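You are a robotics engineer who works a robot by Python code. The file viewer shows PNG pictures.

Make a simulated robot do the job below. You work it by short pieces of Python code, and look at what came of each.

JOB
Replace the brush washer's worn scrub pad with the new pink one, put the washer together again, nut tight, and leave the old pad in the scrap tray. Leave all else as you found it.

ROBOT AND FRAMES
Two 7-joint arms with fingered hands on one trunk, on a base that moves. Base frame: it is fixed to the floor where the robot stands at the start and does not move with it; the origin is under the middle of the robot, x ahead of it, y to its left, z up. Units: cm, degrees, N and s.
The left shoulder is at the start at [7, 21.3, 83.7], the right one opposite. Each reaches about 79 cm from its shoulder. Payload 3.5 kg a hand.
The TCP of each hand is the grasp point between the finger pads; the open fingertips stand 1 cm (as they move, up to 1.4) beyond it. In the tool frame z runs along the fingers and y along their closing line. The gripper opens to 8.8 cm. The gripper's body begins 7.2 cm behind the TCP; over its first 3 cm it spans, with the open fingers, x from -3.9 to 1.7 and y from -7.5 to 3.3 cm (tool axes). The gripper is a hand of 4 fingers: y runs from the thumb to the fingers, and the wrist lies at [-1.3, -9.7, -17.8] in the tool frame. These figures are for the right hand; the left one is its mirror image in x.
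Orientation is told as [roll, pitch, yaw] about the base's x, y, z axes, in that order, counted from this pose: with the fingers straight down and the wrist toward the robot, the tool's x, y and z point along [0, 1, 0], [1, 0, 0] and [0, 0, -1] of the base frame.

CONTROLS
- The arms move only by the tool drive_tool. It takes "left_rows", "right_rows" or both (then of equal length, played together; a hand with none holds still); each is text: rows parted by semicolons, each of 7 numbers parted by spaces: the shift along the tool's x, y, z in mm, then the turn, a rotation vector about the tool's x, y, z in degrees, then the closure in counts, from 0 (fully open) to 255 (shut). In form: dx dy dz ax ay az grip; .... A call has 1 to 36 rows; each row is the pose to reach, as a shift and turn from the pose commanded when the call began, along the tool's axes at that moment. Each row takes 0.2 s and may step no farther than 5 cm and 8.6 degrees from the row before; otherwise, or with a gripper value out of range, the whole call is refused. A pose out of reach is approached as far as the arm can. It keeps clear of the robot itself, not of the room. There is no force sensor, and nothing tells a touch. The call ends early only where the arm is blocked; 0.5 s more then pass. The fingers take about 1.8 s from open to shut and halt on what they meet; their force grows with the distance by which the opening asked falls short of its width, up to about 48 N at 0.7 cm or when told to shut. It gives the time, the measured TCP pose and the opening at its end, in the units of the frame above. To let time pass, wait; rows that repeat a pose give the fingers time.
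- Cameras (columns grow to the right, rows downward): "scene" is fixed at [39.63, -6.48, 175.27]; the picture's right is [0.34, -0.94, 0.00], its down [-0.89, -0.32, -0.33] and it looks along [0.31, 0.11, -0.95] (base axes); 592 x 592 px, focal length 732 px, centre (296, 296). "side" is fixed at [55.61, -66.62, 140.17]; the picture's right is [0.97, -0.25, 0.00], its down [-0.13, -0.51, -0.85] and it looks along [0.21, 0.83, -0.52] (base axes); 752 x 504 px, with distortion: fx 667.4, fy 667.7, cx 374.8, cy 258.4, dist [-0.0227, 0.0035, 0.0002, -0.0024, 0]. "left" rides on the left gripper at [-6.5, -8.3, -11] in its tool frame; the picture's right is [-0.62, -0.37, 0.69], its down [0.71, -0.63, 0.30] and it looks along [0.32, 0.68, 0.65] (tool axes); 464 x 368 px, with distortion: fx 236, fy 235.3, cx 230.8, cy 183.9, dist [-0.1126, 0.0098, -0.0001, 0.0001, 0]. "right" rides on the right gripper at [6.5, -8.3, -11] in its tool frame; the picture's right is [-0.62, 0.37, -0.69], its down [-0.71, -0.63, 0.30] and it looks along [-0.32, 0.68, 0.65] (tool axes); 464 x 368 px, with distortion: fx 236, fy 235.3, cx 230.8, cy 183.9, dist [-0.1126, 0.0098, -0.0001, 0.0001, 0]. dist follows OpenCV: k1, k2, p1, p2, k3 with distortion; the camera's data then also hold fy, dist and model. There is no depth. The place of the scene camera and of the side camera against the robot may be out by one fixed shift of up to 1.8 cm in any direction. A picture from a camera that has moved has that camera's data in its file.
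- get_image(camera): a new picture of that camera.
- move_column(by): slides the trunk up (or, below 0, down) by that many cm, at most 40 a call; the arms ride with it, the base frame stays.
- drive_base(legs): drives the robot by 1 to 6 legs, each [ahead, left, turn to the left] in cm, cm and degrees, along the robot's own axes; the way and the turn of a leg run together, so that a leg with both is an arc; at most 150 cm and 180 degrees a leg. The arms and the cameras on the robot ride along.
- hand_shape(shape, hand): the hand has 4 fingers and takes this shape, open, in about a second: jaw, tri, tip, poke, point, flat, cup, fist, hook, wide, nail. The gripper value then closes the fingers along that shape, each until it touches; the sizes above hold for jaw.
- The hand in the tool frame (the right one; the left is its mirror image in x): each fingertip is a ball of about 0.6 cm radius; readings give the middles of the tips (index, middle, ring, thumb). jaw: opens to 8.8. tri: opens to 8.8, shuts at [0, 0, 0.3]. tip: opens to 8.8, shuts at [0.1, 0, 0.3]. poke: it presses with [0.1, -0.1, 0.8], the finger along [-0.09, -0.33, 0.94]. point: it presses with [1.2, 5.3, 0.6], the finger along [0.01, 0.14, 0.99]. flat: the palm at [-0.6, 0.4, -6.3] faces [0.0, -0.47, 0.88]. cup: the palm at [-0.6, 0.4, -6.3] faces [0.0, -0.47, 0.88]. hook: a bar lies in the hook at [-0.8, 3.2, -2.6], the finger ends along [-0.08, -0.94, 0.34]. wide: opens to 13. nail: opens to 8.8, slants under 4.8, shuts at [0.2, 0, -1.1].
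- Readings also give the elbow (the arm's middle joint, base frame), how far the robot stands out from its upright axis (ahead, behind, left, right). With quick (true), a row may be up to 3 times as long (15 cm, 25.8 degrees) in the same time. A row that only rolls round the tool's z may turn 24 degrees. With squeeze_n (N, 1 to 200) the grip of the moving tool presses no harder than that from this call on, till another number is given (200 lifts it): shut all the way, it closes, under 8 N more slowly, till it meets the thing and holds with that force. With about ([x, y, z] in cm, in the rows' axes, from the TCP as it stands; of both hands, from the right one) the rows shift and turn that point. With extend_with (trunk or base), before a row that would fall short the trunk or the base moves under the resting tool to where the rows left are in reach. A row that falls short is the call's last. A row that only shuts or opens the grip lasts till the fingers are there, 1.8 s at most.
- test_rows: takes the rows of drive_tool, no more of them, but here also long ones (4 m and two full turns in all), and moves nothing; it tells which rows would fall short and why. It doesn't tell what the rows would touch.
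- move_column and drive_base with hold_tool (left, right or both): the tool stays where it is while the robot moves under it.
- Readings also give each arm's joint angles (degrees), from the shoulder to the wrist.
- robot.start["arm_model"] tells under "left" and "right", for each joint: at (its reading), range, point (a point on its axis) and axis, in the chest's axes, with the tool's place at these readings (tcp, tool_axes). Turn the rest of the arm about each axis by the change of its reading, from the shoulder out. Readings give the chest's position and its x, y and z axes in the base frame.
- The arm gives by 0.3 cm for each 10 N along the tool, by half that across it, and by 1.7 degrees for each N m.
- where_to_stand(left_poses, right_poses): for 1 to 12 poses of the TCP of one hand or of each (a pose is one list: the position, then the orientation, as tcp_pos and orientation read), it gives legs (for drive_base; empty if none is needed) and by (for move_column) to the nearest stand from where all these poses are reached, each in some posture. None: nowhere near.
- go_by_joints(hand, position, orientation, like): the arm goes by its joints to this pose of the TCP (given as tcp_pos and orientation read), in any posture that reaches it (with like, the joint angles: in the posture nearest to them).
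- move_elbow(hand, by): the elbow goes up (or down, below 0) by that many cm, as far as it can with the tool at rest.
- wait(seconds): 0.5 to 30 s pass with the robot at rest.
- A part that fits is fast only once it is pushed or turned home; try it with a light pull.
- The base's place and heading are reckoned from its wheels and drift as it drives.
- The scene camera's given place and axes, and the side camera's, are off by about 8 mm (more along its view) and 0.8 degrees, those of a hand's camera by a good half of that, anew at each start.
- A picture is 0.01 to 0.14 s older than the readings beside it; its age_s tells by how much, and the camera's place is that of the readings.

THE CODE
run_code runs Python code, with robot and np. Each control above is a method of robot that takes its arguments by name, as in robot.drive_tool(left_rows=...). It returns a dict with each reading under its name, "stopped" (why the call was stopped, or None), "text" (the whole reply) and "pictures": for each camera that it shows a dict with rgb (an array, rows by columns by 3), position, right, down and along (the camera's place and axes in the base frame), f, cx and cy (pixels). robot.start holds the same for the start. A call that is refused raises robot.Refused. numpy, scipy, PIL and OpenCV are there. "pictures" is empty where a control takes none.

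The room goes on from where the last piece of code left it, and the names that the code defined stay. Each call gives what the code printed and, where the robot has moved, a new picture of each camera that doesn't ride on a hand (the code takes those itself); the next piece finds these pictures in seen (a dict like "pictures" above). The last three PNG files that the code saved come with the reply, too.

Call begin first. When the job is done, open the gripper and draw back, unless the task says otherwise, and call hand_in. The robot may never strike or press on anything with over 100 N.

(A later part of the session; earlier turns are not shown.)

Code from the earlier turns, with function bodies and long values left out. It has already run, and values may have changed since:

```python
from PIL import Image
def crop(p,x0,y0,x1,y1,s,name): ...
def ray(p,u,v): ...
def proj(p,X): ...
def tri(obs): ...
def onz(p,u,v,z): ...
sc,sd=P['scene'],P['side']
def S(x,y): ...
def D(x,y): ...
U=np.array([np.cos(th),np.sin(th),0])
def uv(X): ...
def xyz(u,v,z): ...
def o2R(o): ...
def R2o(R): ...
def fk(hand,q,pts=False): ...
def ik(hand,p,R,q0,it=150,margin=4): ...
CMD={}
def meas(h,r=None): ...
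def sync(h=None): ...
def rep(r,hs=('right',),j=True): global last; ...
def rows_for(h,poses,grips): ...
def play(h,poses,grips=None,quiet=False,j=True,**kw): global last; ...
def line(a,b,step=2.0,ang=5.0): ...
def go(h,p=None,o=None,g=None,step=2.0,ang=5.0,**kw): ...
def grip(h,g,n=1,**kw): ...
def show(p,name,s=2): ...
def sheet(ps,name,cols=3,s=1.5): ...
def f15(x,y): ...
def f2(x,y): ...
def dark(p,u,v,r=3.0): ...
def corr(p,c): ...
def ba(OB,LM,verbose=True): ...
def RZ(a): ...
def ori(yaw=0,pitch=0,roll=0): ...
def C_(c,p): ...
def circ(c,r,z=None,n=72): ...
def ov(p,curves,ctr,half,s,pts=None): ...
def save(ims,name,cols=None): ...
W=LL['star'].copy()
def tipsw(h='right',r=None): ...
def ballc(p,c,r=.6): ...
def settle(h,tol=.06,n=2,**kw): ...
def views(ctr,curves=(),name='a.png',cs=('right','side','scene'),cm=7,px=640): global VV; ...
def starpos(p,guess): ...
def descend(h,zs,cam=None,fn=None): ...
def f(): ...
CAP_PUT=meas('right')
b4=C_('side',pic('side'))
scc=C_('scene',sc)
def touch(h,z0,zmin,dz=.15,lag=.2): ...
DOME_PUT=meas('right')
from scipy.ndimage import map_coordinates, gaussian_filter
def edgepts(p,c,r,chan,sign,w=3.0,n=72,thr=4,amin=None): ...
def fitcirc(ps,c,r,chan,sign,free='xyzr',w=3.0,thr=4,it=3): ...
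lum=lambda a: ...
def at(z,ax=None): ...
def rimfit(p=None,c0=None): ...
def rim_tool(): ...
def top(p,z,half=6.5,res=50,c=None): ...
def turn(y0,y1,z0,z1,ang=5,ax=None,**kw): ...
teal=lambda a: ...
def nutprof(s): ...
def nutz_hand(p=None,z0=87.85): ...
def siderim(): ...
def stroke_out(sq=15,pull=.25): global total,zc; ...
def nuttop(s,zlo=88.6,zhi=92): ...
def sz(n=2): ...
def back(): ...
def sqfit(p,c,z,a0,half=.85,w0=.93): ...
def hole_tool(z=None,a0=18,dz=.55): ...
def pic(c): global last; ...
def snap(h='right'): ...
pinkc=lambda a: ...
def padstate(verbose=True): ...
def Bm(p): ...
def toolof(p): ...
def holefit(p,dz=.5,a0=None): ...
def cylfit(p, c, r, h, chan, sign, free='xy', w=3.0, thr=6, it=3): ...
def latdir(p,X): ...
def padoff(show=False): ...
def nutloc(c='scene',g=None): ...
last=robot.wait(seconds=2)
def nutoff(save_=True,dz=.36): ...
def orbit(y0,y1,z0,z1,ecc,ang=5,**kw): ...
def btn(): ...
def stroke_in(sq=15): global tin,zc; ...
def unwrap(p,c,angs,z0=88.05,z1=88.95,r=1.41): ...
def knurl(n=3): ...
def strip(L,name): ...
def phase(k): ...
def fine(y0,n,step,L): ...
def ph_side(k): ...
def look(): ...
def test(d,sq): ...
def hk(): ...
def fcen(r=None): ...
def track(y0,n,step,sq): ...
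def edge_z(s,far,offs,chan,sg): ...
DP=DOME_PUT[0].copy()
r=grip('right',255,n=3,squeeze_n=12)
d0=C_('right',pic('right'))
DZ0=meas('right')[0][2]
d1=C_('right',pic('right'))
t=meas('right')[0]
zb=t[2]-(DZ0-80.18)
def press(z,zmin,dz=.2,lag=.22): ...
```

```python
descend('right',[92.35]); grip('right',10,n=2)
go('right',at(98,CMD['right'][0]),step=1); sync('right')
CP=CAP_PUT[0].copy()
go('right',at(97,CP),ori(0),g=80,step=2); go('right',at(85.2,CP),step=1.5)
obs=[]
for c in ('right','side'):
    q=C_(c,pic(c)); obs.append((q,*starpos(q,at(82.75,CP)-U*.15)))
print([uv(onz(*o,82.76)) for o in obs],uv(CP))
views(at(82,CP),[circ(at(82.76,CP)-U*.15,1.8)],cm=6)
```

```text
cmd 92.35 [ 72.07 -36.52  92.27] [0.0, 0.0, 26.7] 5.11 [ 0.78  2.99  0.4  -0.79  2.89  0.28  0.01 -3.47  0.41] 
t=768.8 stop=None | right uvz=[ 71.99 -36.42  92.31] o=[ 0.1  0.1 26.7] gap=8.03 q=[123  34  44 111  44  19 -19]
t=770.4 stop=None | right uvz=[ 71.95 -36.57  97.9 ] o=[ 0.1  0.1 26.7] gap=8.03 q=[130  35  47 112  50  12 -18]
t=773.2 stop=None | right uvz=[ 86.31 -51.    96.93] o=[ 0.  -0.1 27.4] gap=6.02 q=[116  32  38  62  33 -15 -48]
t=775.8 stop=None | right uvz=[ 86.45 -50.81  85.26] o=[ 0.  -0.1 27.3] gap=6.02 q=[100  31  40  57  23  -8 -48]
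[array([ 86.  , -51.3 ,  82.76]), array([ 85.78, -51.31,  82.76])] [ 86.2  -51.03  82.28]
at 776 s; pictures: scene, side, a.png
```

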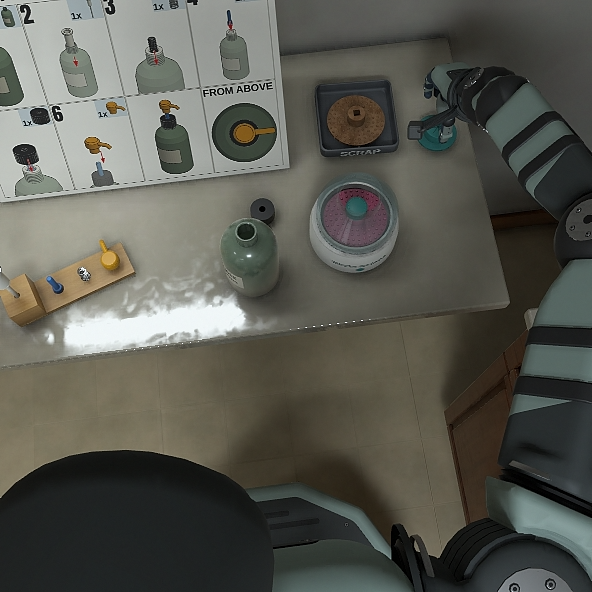

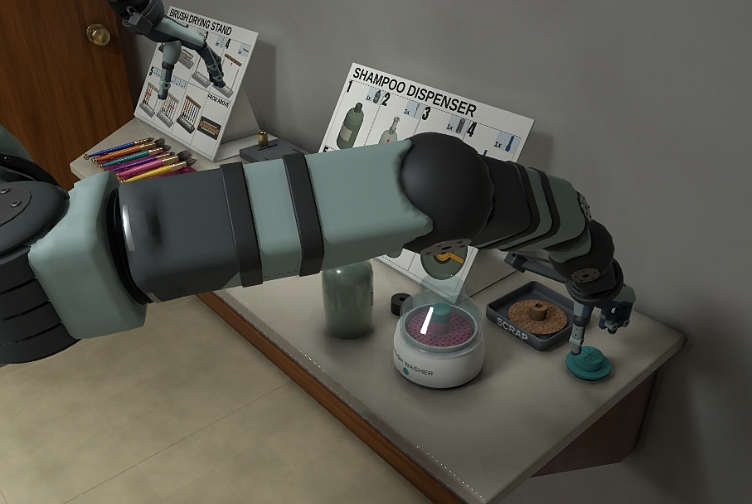

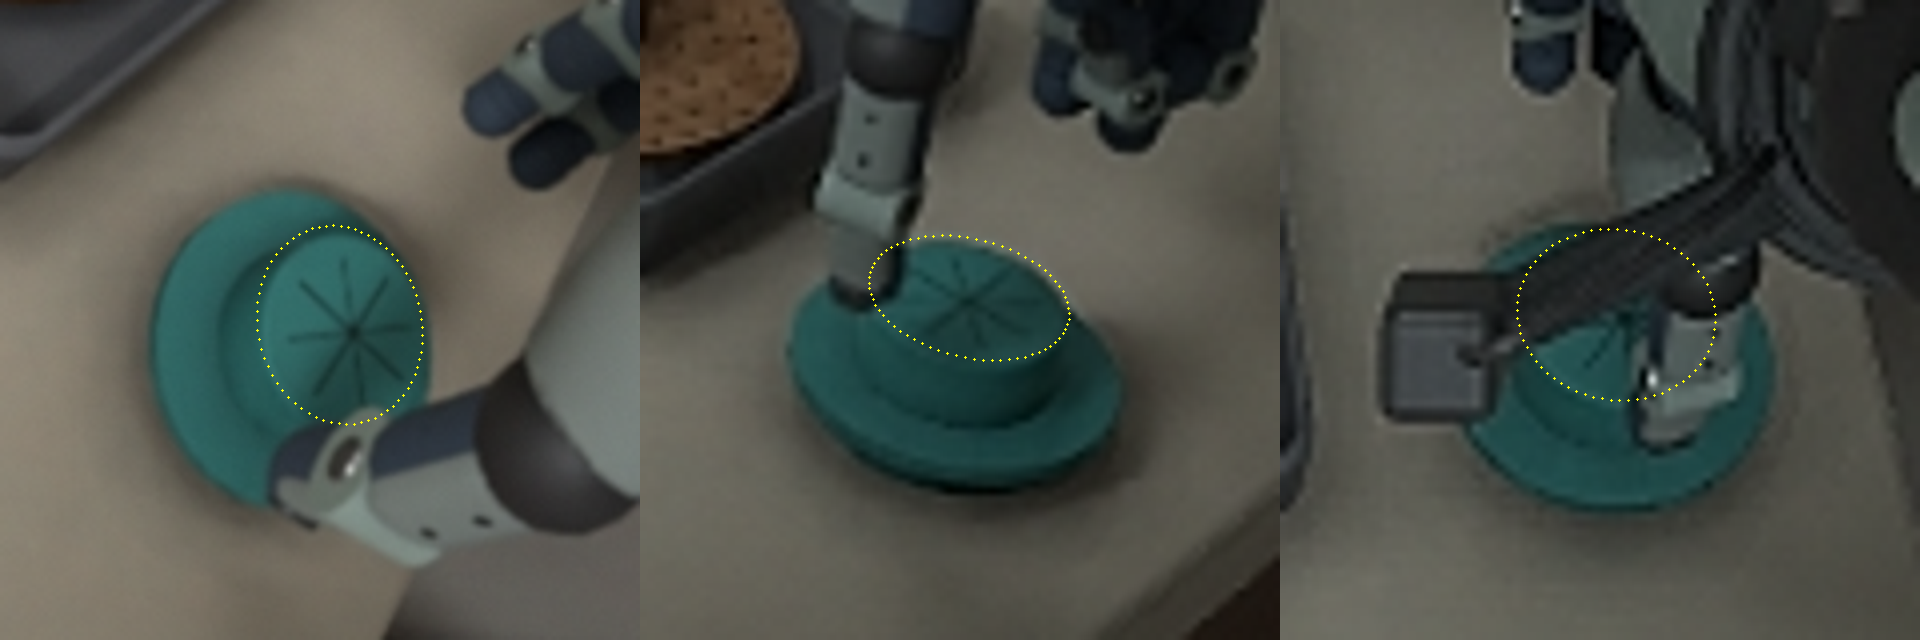

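```python
sync('right'); go('right',xyz(86.1,-51.12,82.3),ori(0),step=.7)
r=grip('right',255,n=3,squeeze_n=12); print(r['right_fingertips'],fcen()); CZ0=meas('right')[0][2]
go('right',CMD['right'][0]+[0,0,1.5],step=.5); go('right',at(98.5,CMD['right'][0]),step=1.5)
go('right',at(98.5)+xyz(.15,0,0),step=1.5); go('right',at(96.0,CMD['right'][0]),step=.8); print(last['right_fingertips'],fcen())
def capoff():
    p=C_('right',pic('right')); s=C_('side',pic('side')); t,R=toolof(p); g=t+R@np.array([-.2,-.15,-.45])
    X,err=tri([(p,*starpos(p,g)),(s,*starpos(s,meas('right')[0]+xyz(-.15,0,.48)))]); c,_,_=rimfit(p); print('star',uv(X),err,'rim',uv(c)); return X
X=capoff()
views(at(94),[circ(at(93.0),2.85),circ(at(X[2]),1.8),circ(at(X[2]-2.6),2.45)],cm=6,cs=('right','side'),px=900)
```

```text
t=777.2 stop=None | right uvz=[ 85.99 -51.11  82.29] o=[-0.2  0.  26.7] gap=6.02 q=[ 96  31  39  55  20  -7 -48]
t=779.3 stop=None | right uvz=[ 85.96 -51.11  82.29] o=[-0.1  0.  26.7] gap=3.1 q=[ 96  31  39  55  20  -7 -48]
[[0.77, 2.02, 0.32], [-0.79, 2.12, 0.35], [-2.08, -0.59, -4.93], [-0.05, -2.28, 0.23]] [-0.14 -0.03]
t=780.3 stop=None | right uvz=[ 85.93 -51.15  83.82] o=[-0.1  0.  26.7] gap=3.02 q=[ 99  32  39  57  21  -7 -48]
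t=782.7 stop=None | right uvz=[ 86.02 -51.05  98.54] o=[-0.2  0.  26.7] gap=3.02 q=[118  33  39  62  35 -15 -49]
t=786.1 stop=None | right uvz=[ 71.92 -36.36  98.56] o=[-0.1  0.  26.7] gap=3.02 q=[132  34  47 112  50  11 -18]
t=787.2 stop=None | right uvz=[ 71.91 -36.3   96.01] o=[-0.2  0.1 26.7] gap=3.02 q=[128  34  46 112  48  14 -18]
[[0.77, 2.02, 0.32], [-0.76, 1.95, 0.43], [-2.17, -0.41, -5.51], [-0.08, -2.29, 0.24]] [ 0.1  -0.09]
star [ 71.95 -36.4   96.39] [0.03 0.03] rim [ 71.84 -36.38  86.67]
at 787 s; pictures: scene, side, a.png
```

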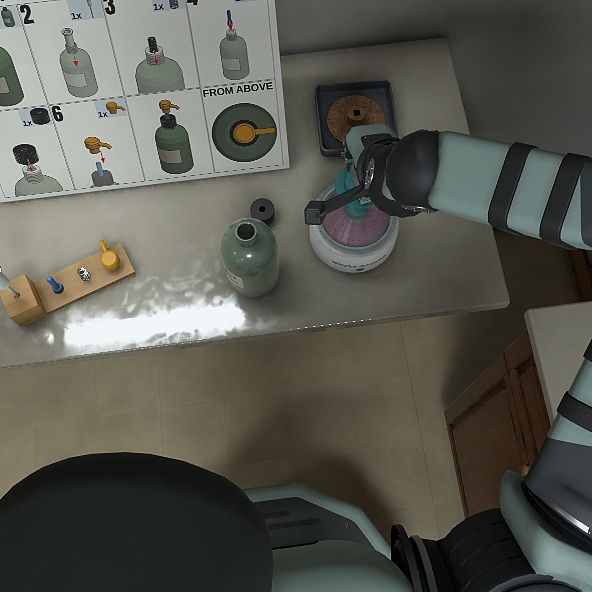

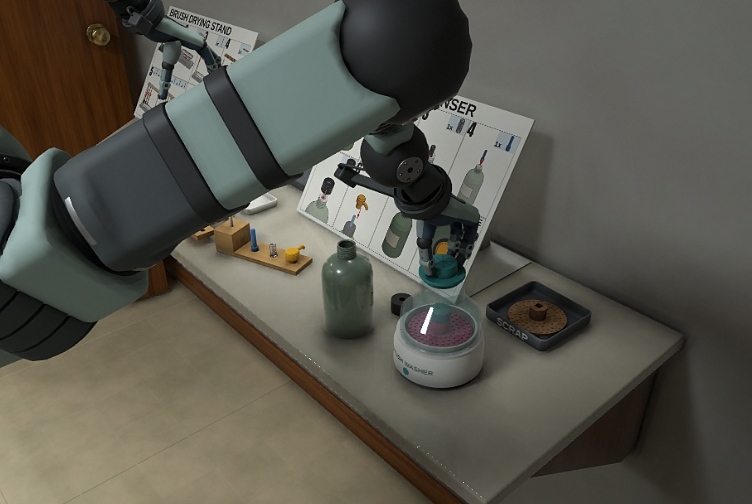

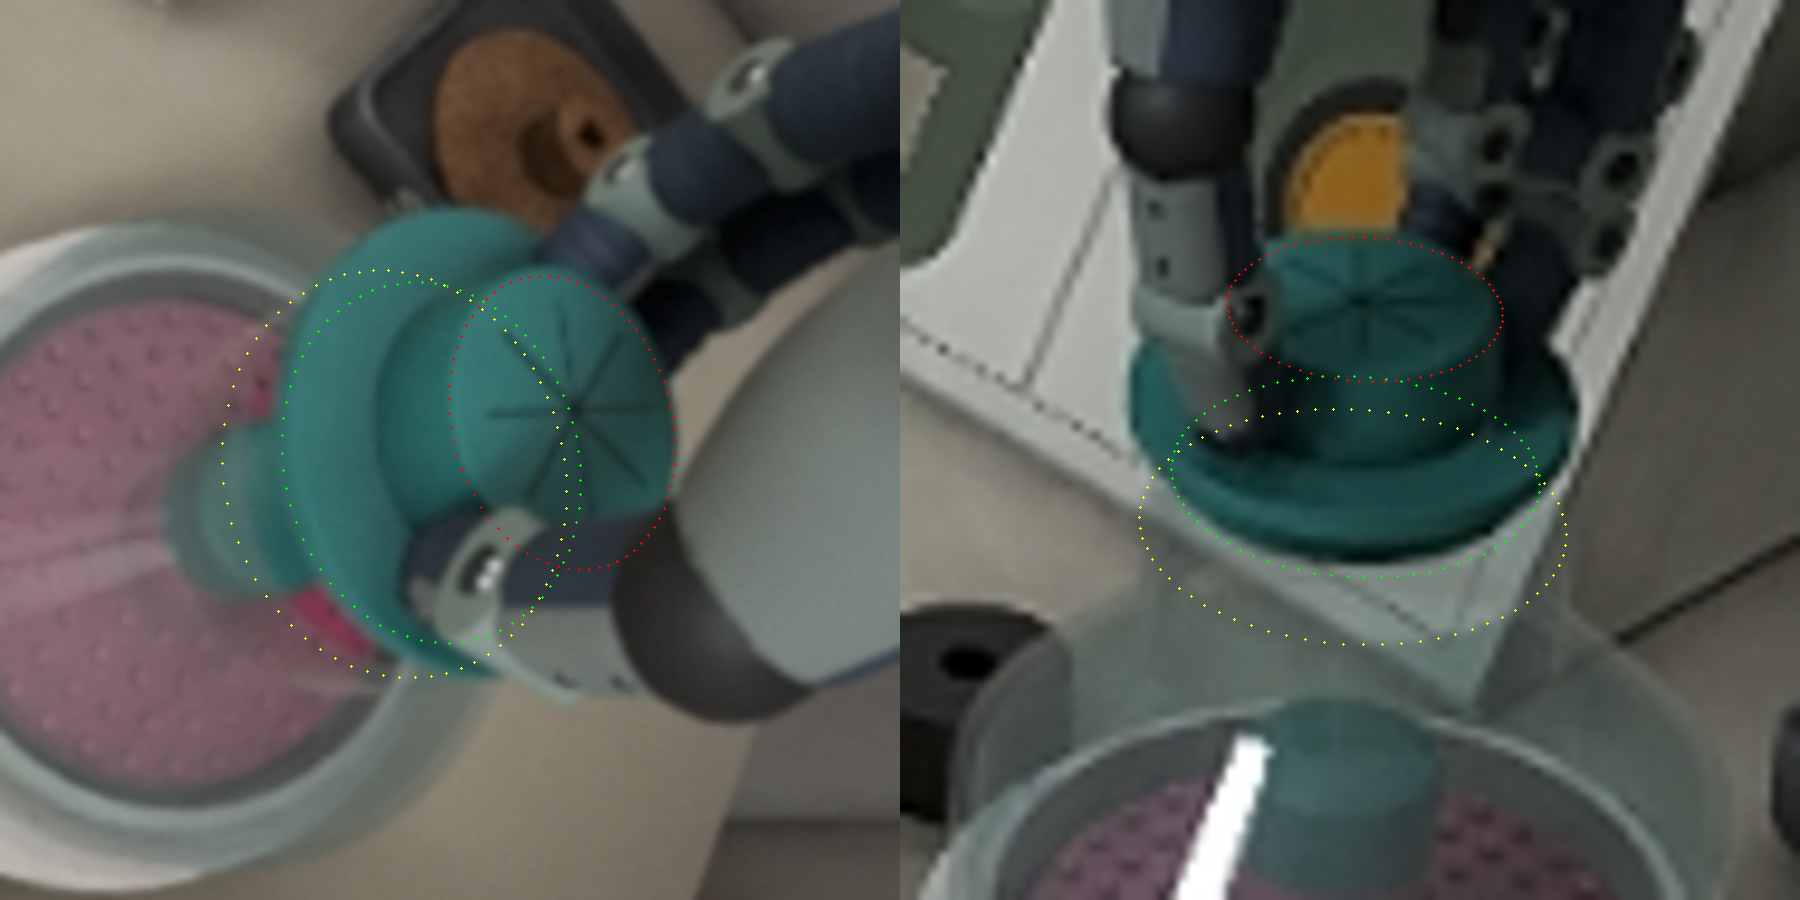

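```python
go('right',CMD['right'][0]+xyz(-.08,0,0),quiet=True)
zs_=press(95.5,93.9); X=capoff()
views(at(92),cm=7,cs=('right','side'),px=900)
```

```text
off 0.05
cmd 95.30 z 95.29 lag -0.06 [ 71.8  -36.46] [-0.2, 0.1, 26.7] 3.02
cmd 95.10 z 95.16 lag 0.01 [ 71.86 -36.38] [-0.2, 0.1, 26.7] 3.02
cmd 94.90 z 94.90 lag -0.05 [ 71.81 -36.32] [-0.1, 0.0, 26.7] 3.02
cmd 94.70 z 94.77 lag 0.02 [ 71.87 -36.4 ] [-0.2, 0.0, 26.7] 3.02
cmd 94.50 z 94.68 lag 0.14 [ 71.81 -36.23] [-0.2, 0.0, 26.7] 3.02
cmd 94.30 z 94.28 lag -0.06 [ 71.81 -36.33] [-0.2, 0.0, 26.7] 3.02
cmd 94.10 z 94.24 lag 0.09 [ 71.82 -36.29] [-0.2, 0.0, 26.7] 3.02
star [ 71.78 -36.31  94.73] [0.03 0.03] rim [ 71.69 -36.33  86.67]
at 792 s; pictures: scene, side, a.png
```

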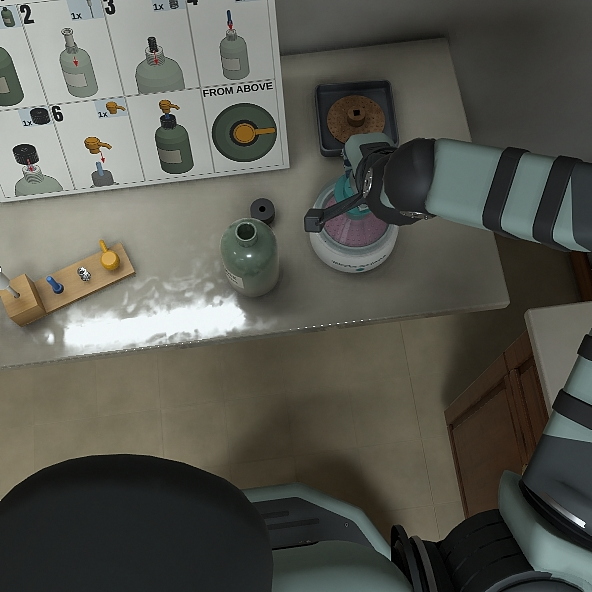

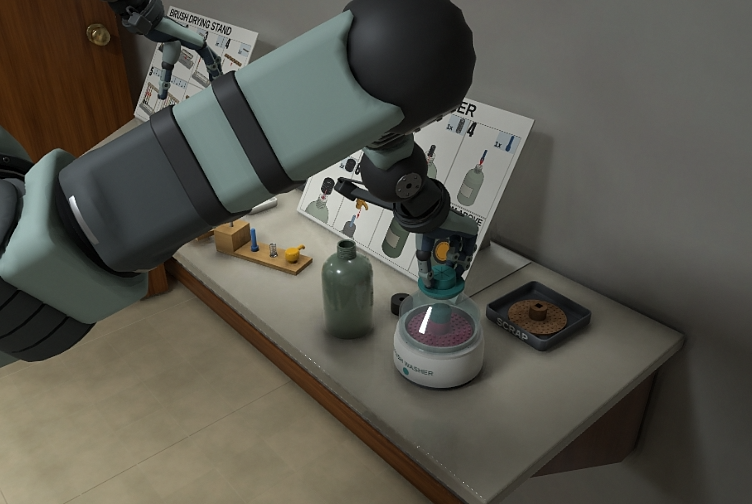

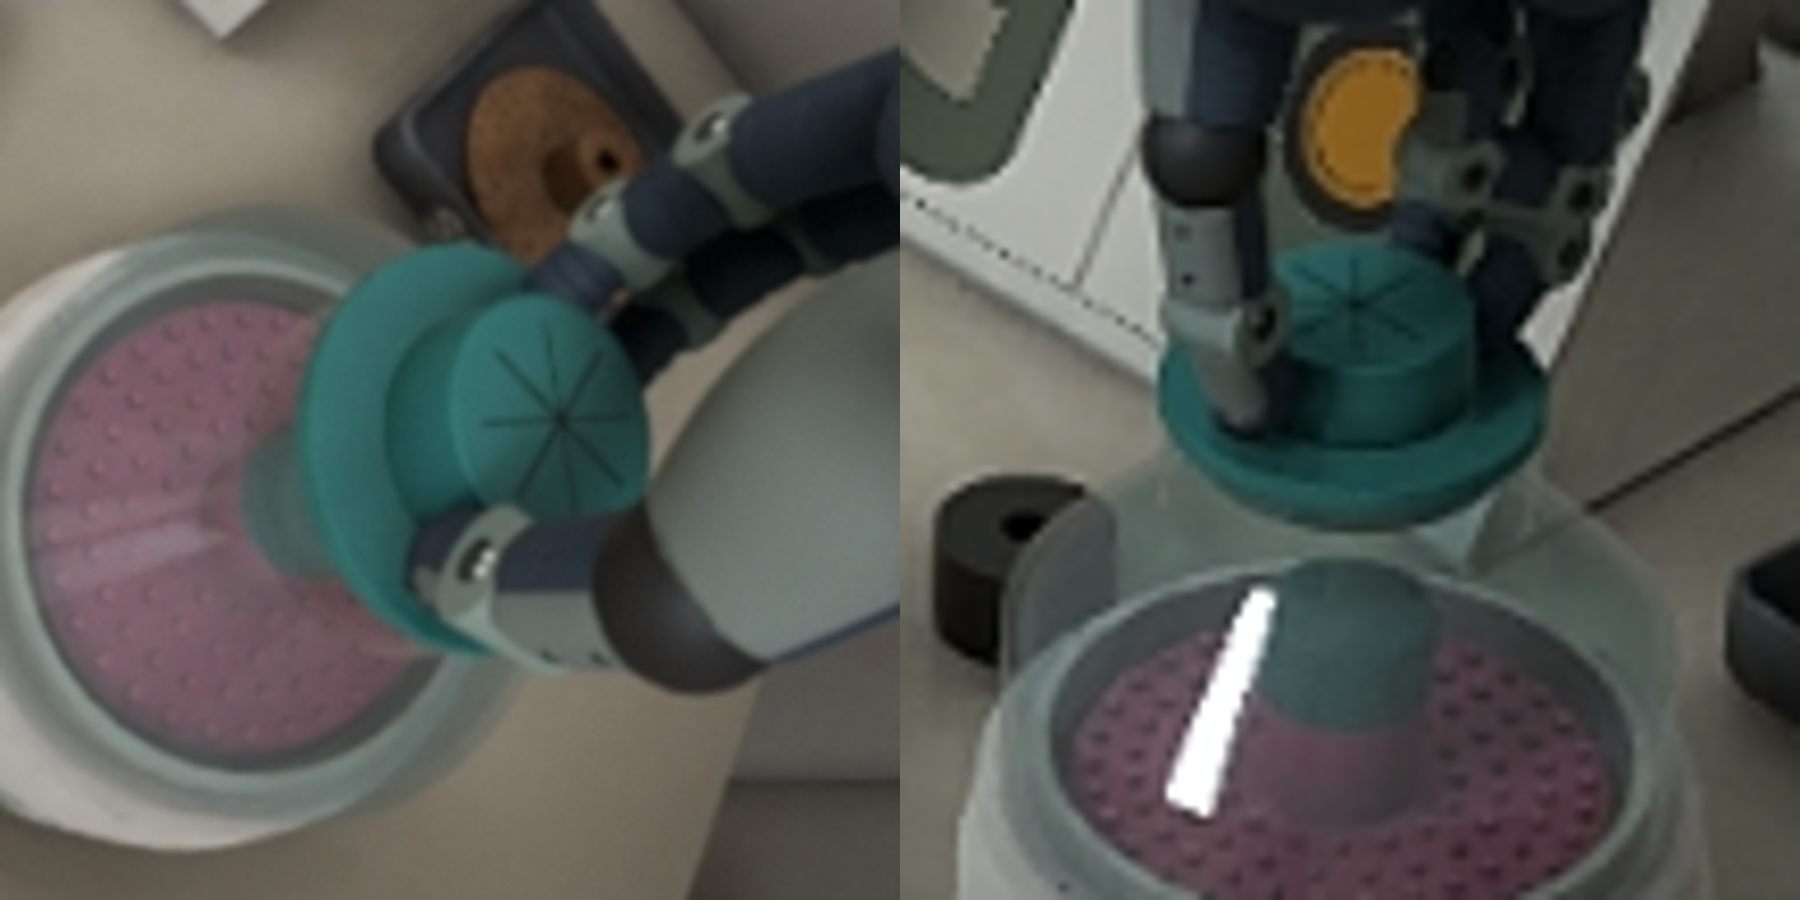

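```python
descend('right',[94.2]); grip('right',40,n=2)
go('right',at(99,CMD['right'][0]),step=1,g=0); go('right',xyz(71,-45,106),step=2)
r=rep(robot.drive_base(legs=[[-15,0,0]]),('left','right')); sync()
last=robot.wait(seconds=2)
s1_=C_('side',pic('side')); c1_=C_('scene',pic('scene')); s0_=C_('side',sd)
print('star side',starpos(s0_,W),starpos(s1_,W),'scene',starpos(scc,W),starpos(c1_,W))
ctr=xyz(79,-39,85)
save([ov(s0_,[],ctr,115,4),ov(s1_,[],ctr,115,4)],'a.png')
def dif(a,b): 
    a=gaussian_filter(a['rgb'].astype(float),(1,1,0)); b=gaussian_filter(b['rgb'].astype(float),(1,1,0)); b*=np.median(a)/np.median(b); return np.clip(np.abs(a-b)*4,0,255).astype(np.uint8)
save([dif(sc,c1_),dif(sd,s1_)],'b.png')
```

```text
cmd 94.20 [ 71.82 -36.29  94.3 ] [-0.2, 0.0, 26.7] 3.02 [ 0.77  2.02  0.32 -0.76  1.95  0.43 -0.08 -2.29  0.24] 
t=793.6 stop=None | right uvz=[ 71.88 -36.2   94.28] o=[-0.2  0.  26.7] gap=7.44 q=[126  34  45 112  46  17 -18]
t=795.2 stop=None | right uvz=[ 71.88 -36.36  98.99] o=[-0.2  0.  26.7] gap=8.77 q=[132  35  47 112  51  10 -18]
t=796.9 stop=None | right uvz=[ 71.   -45.04 105.97] o=[-0.1  0.  26.7] gap=8.77 q=[146  48  43 110  55  -1 -33]
t=798.8 stop=None | left uvz=[ 50.84  14.04 108.14] o=[-0.1 -0.1 26.8] gap=8.78 q=[169  52  22 119  50  -7 -35] | right uvz=[ 55.75 -44.66 105.99] o=[-0.1  0.  26.8] gap=8.77 q=[146  48  43 110  55  -1 -32]
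star side (np.float64(442.64229249011856), np.float64(272.298418972332)) (np.float64(441.08426855680256), np.float64(271.95058082299664)) scene (np.float64(359.5436746987952), np.float64(185.78840361445782)) (np.float64(358.66801256168685), np.float64(186.66980708838045))
at 801 s; pictures: scene, side, a.png, b.png
```

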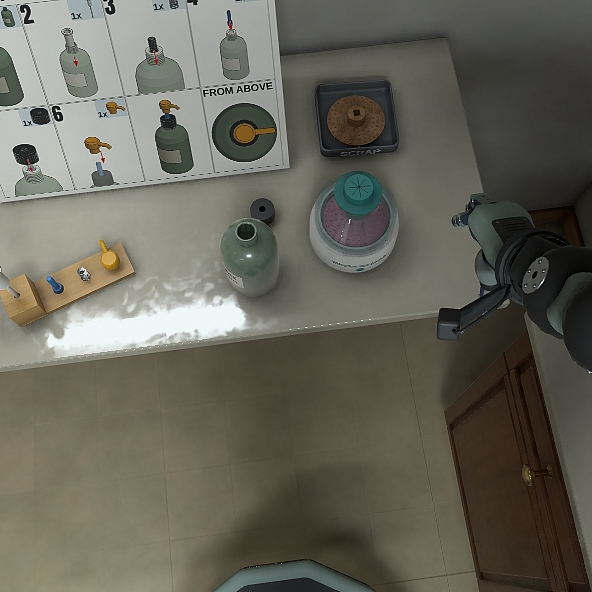

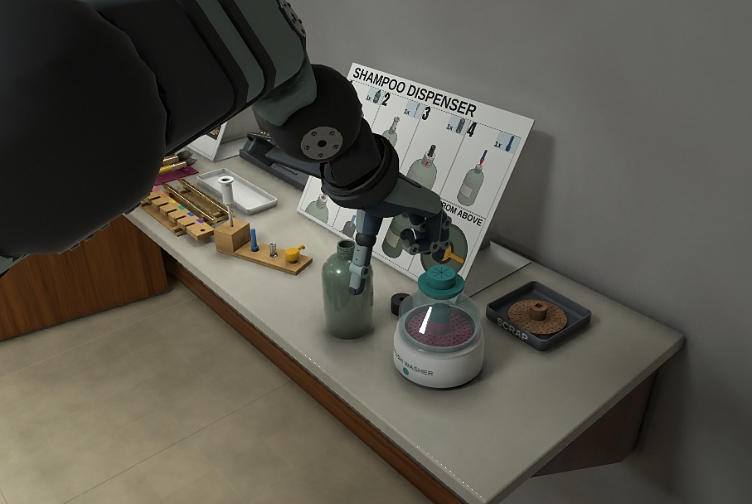

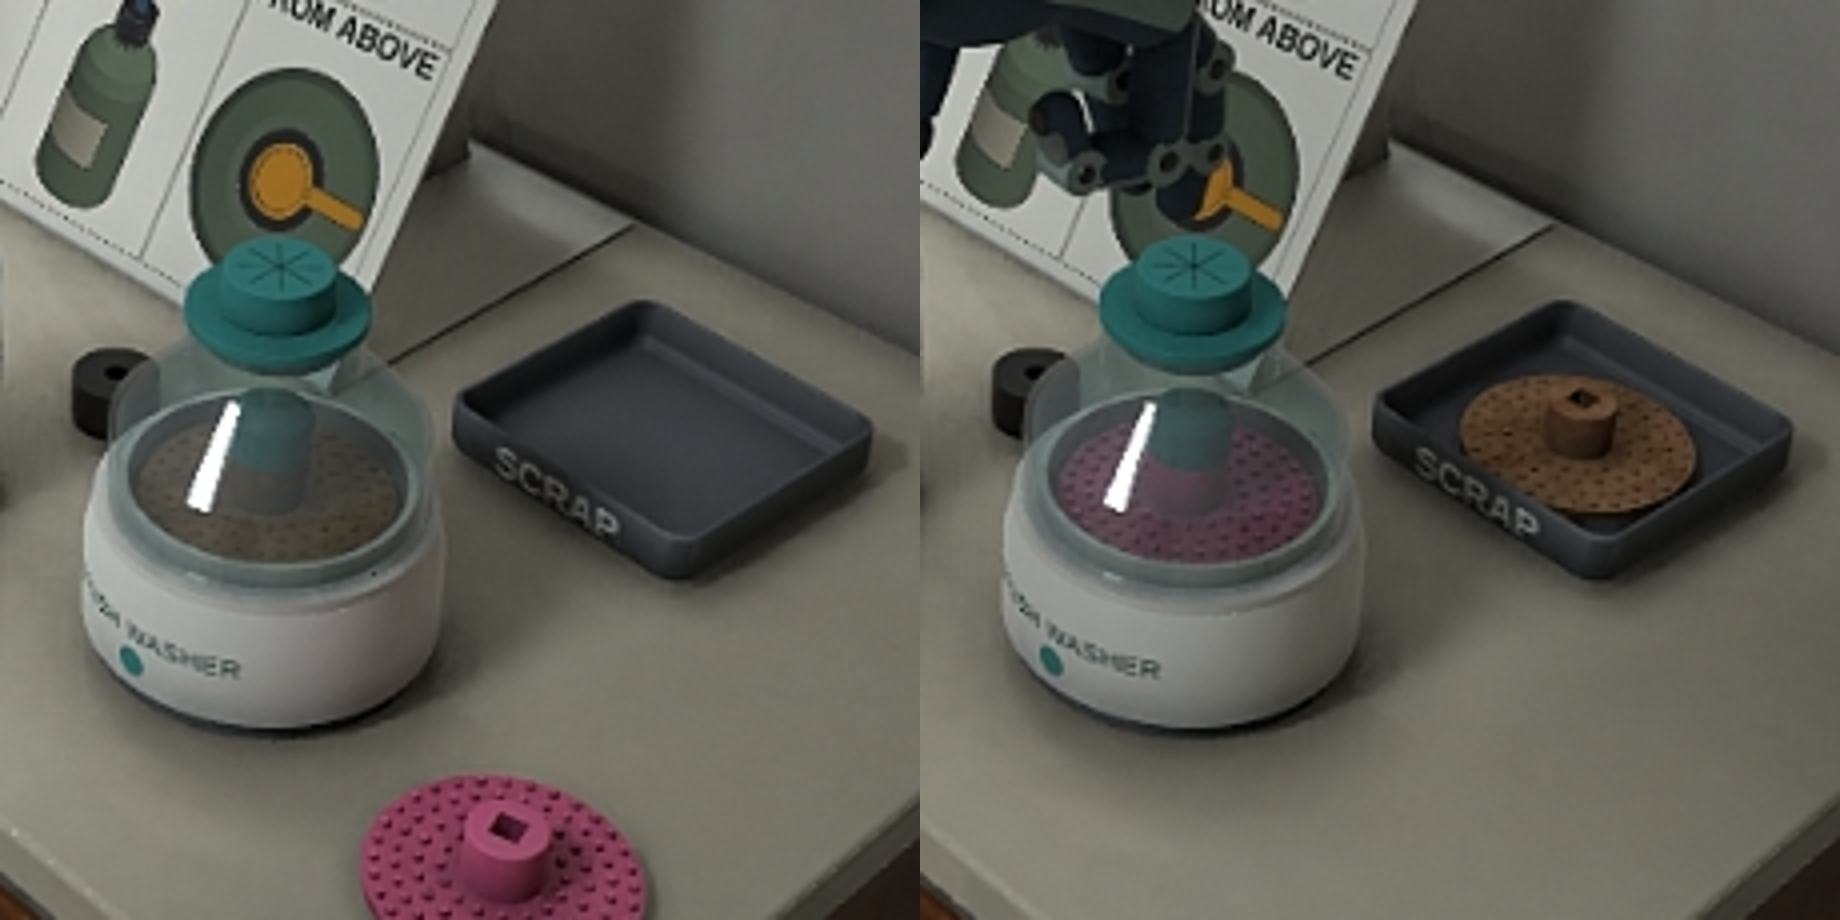

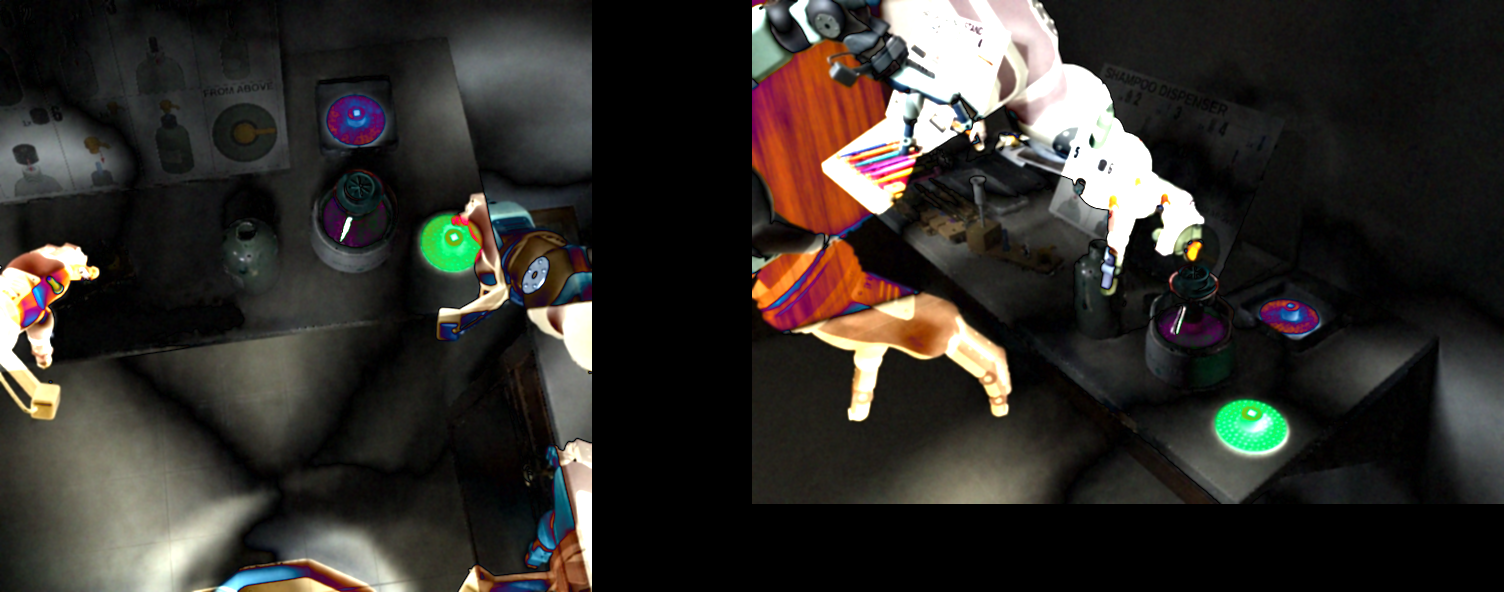

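Request:
hand_in()

```text
Handed in.
```

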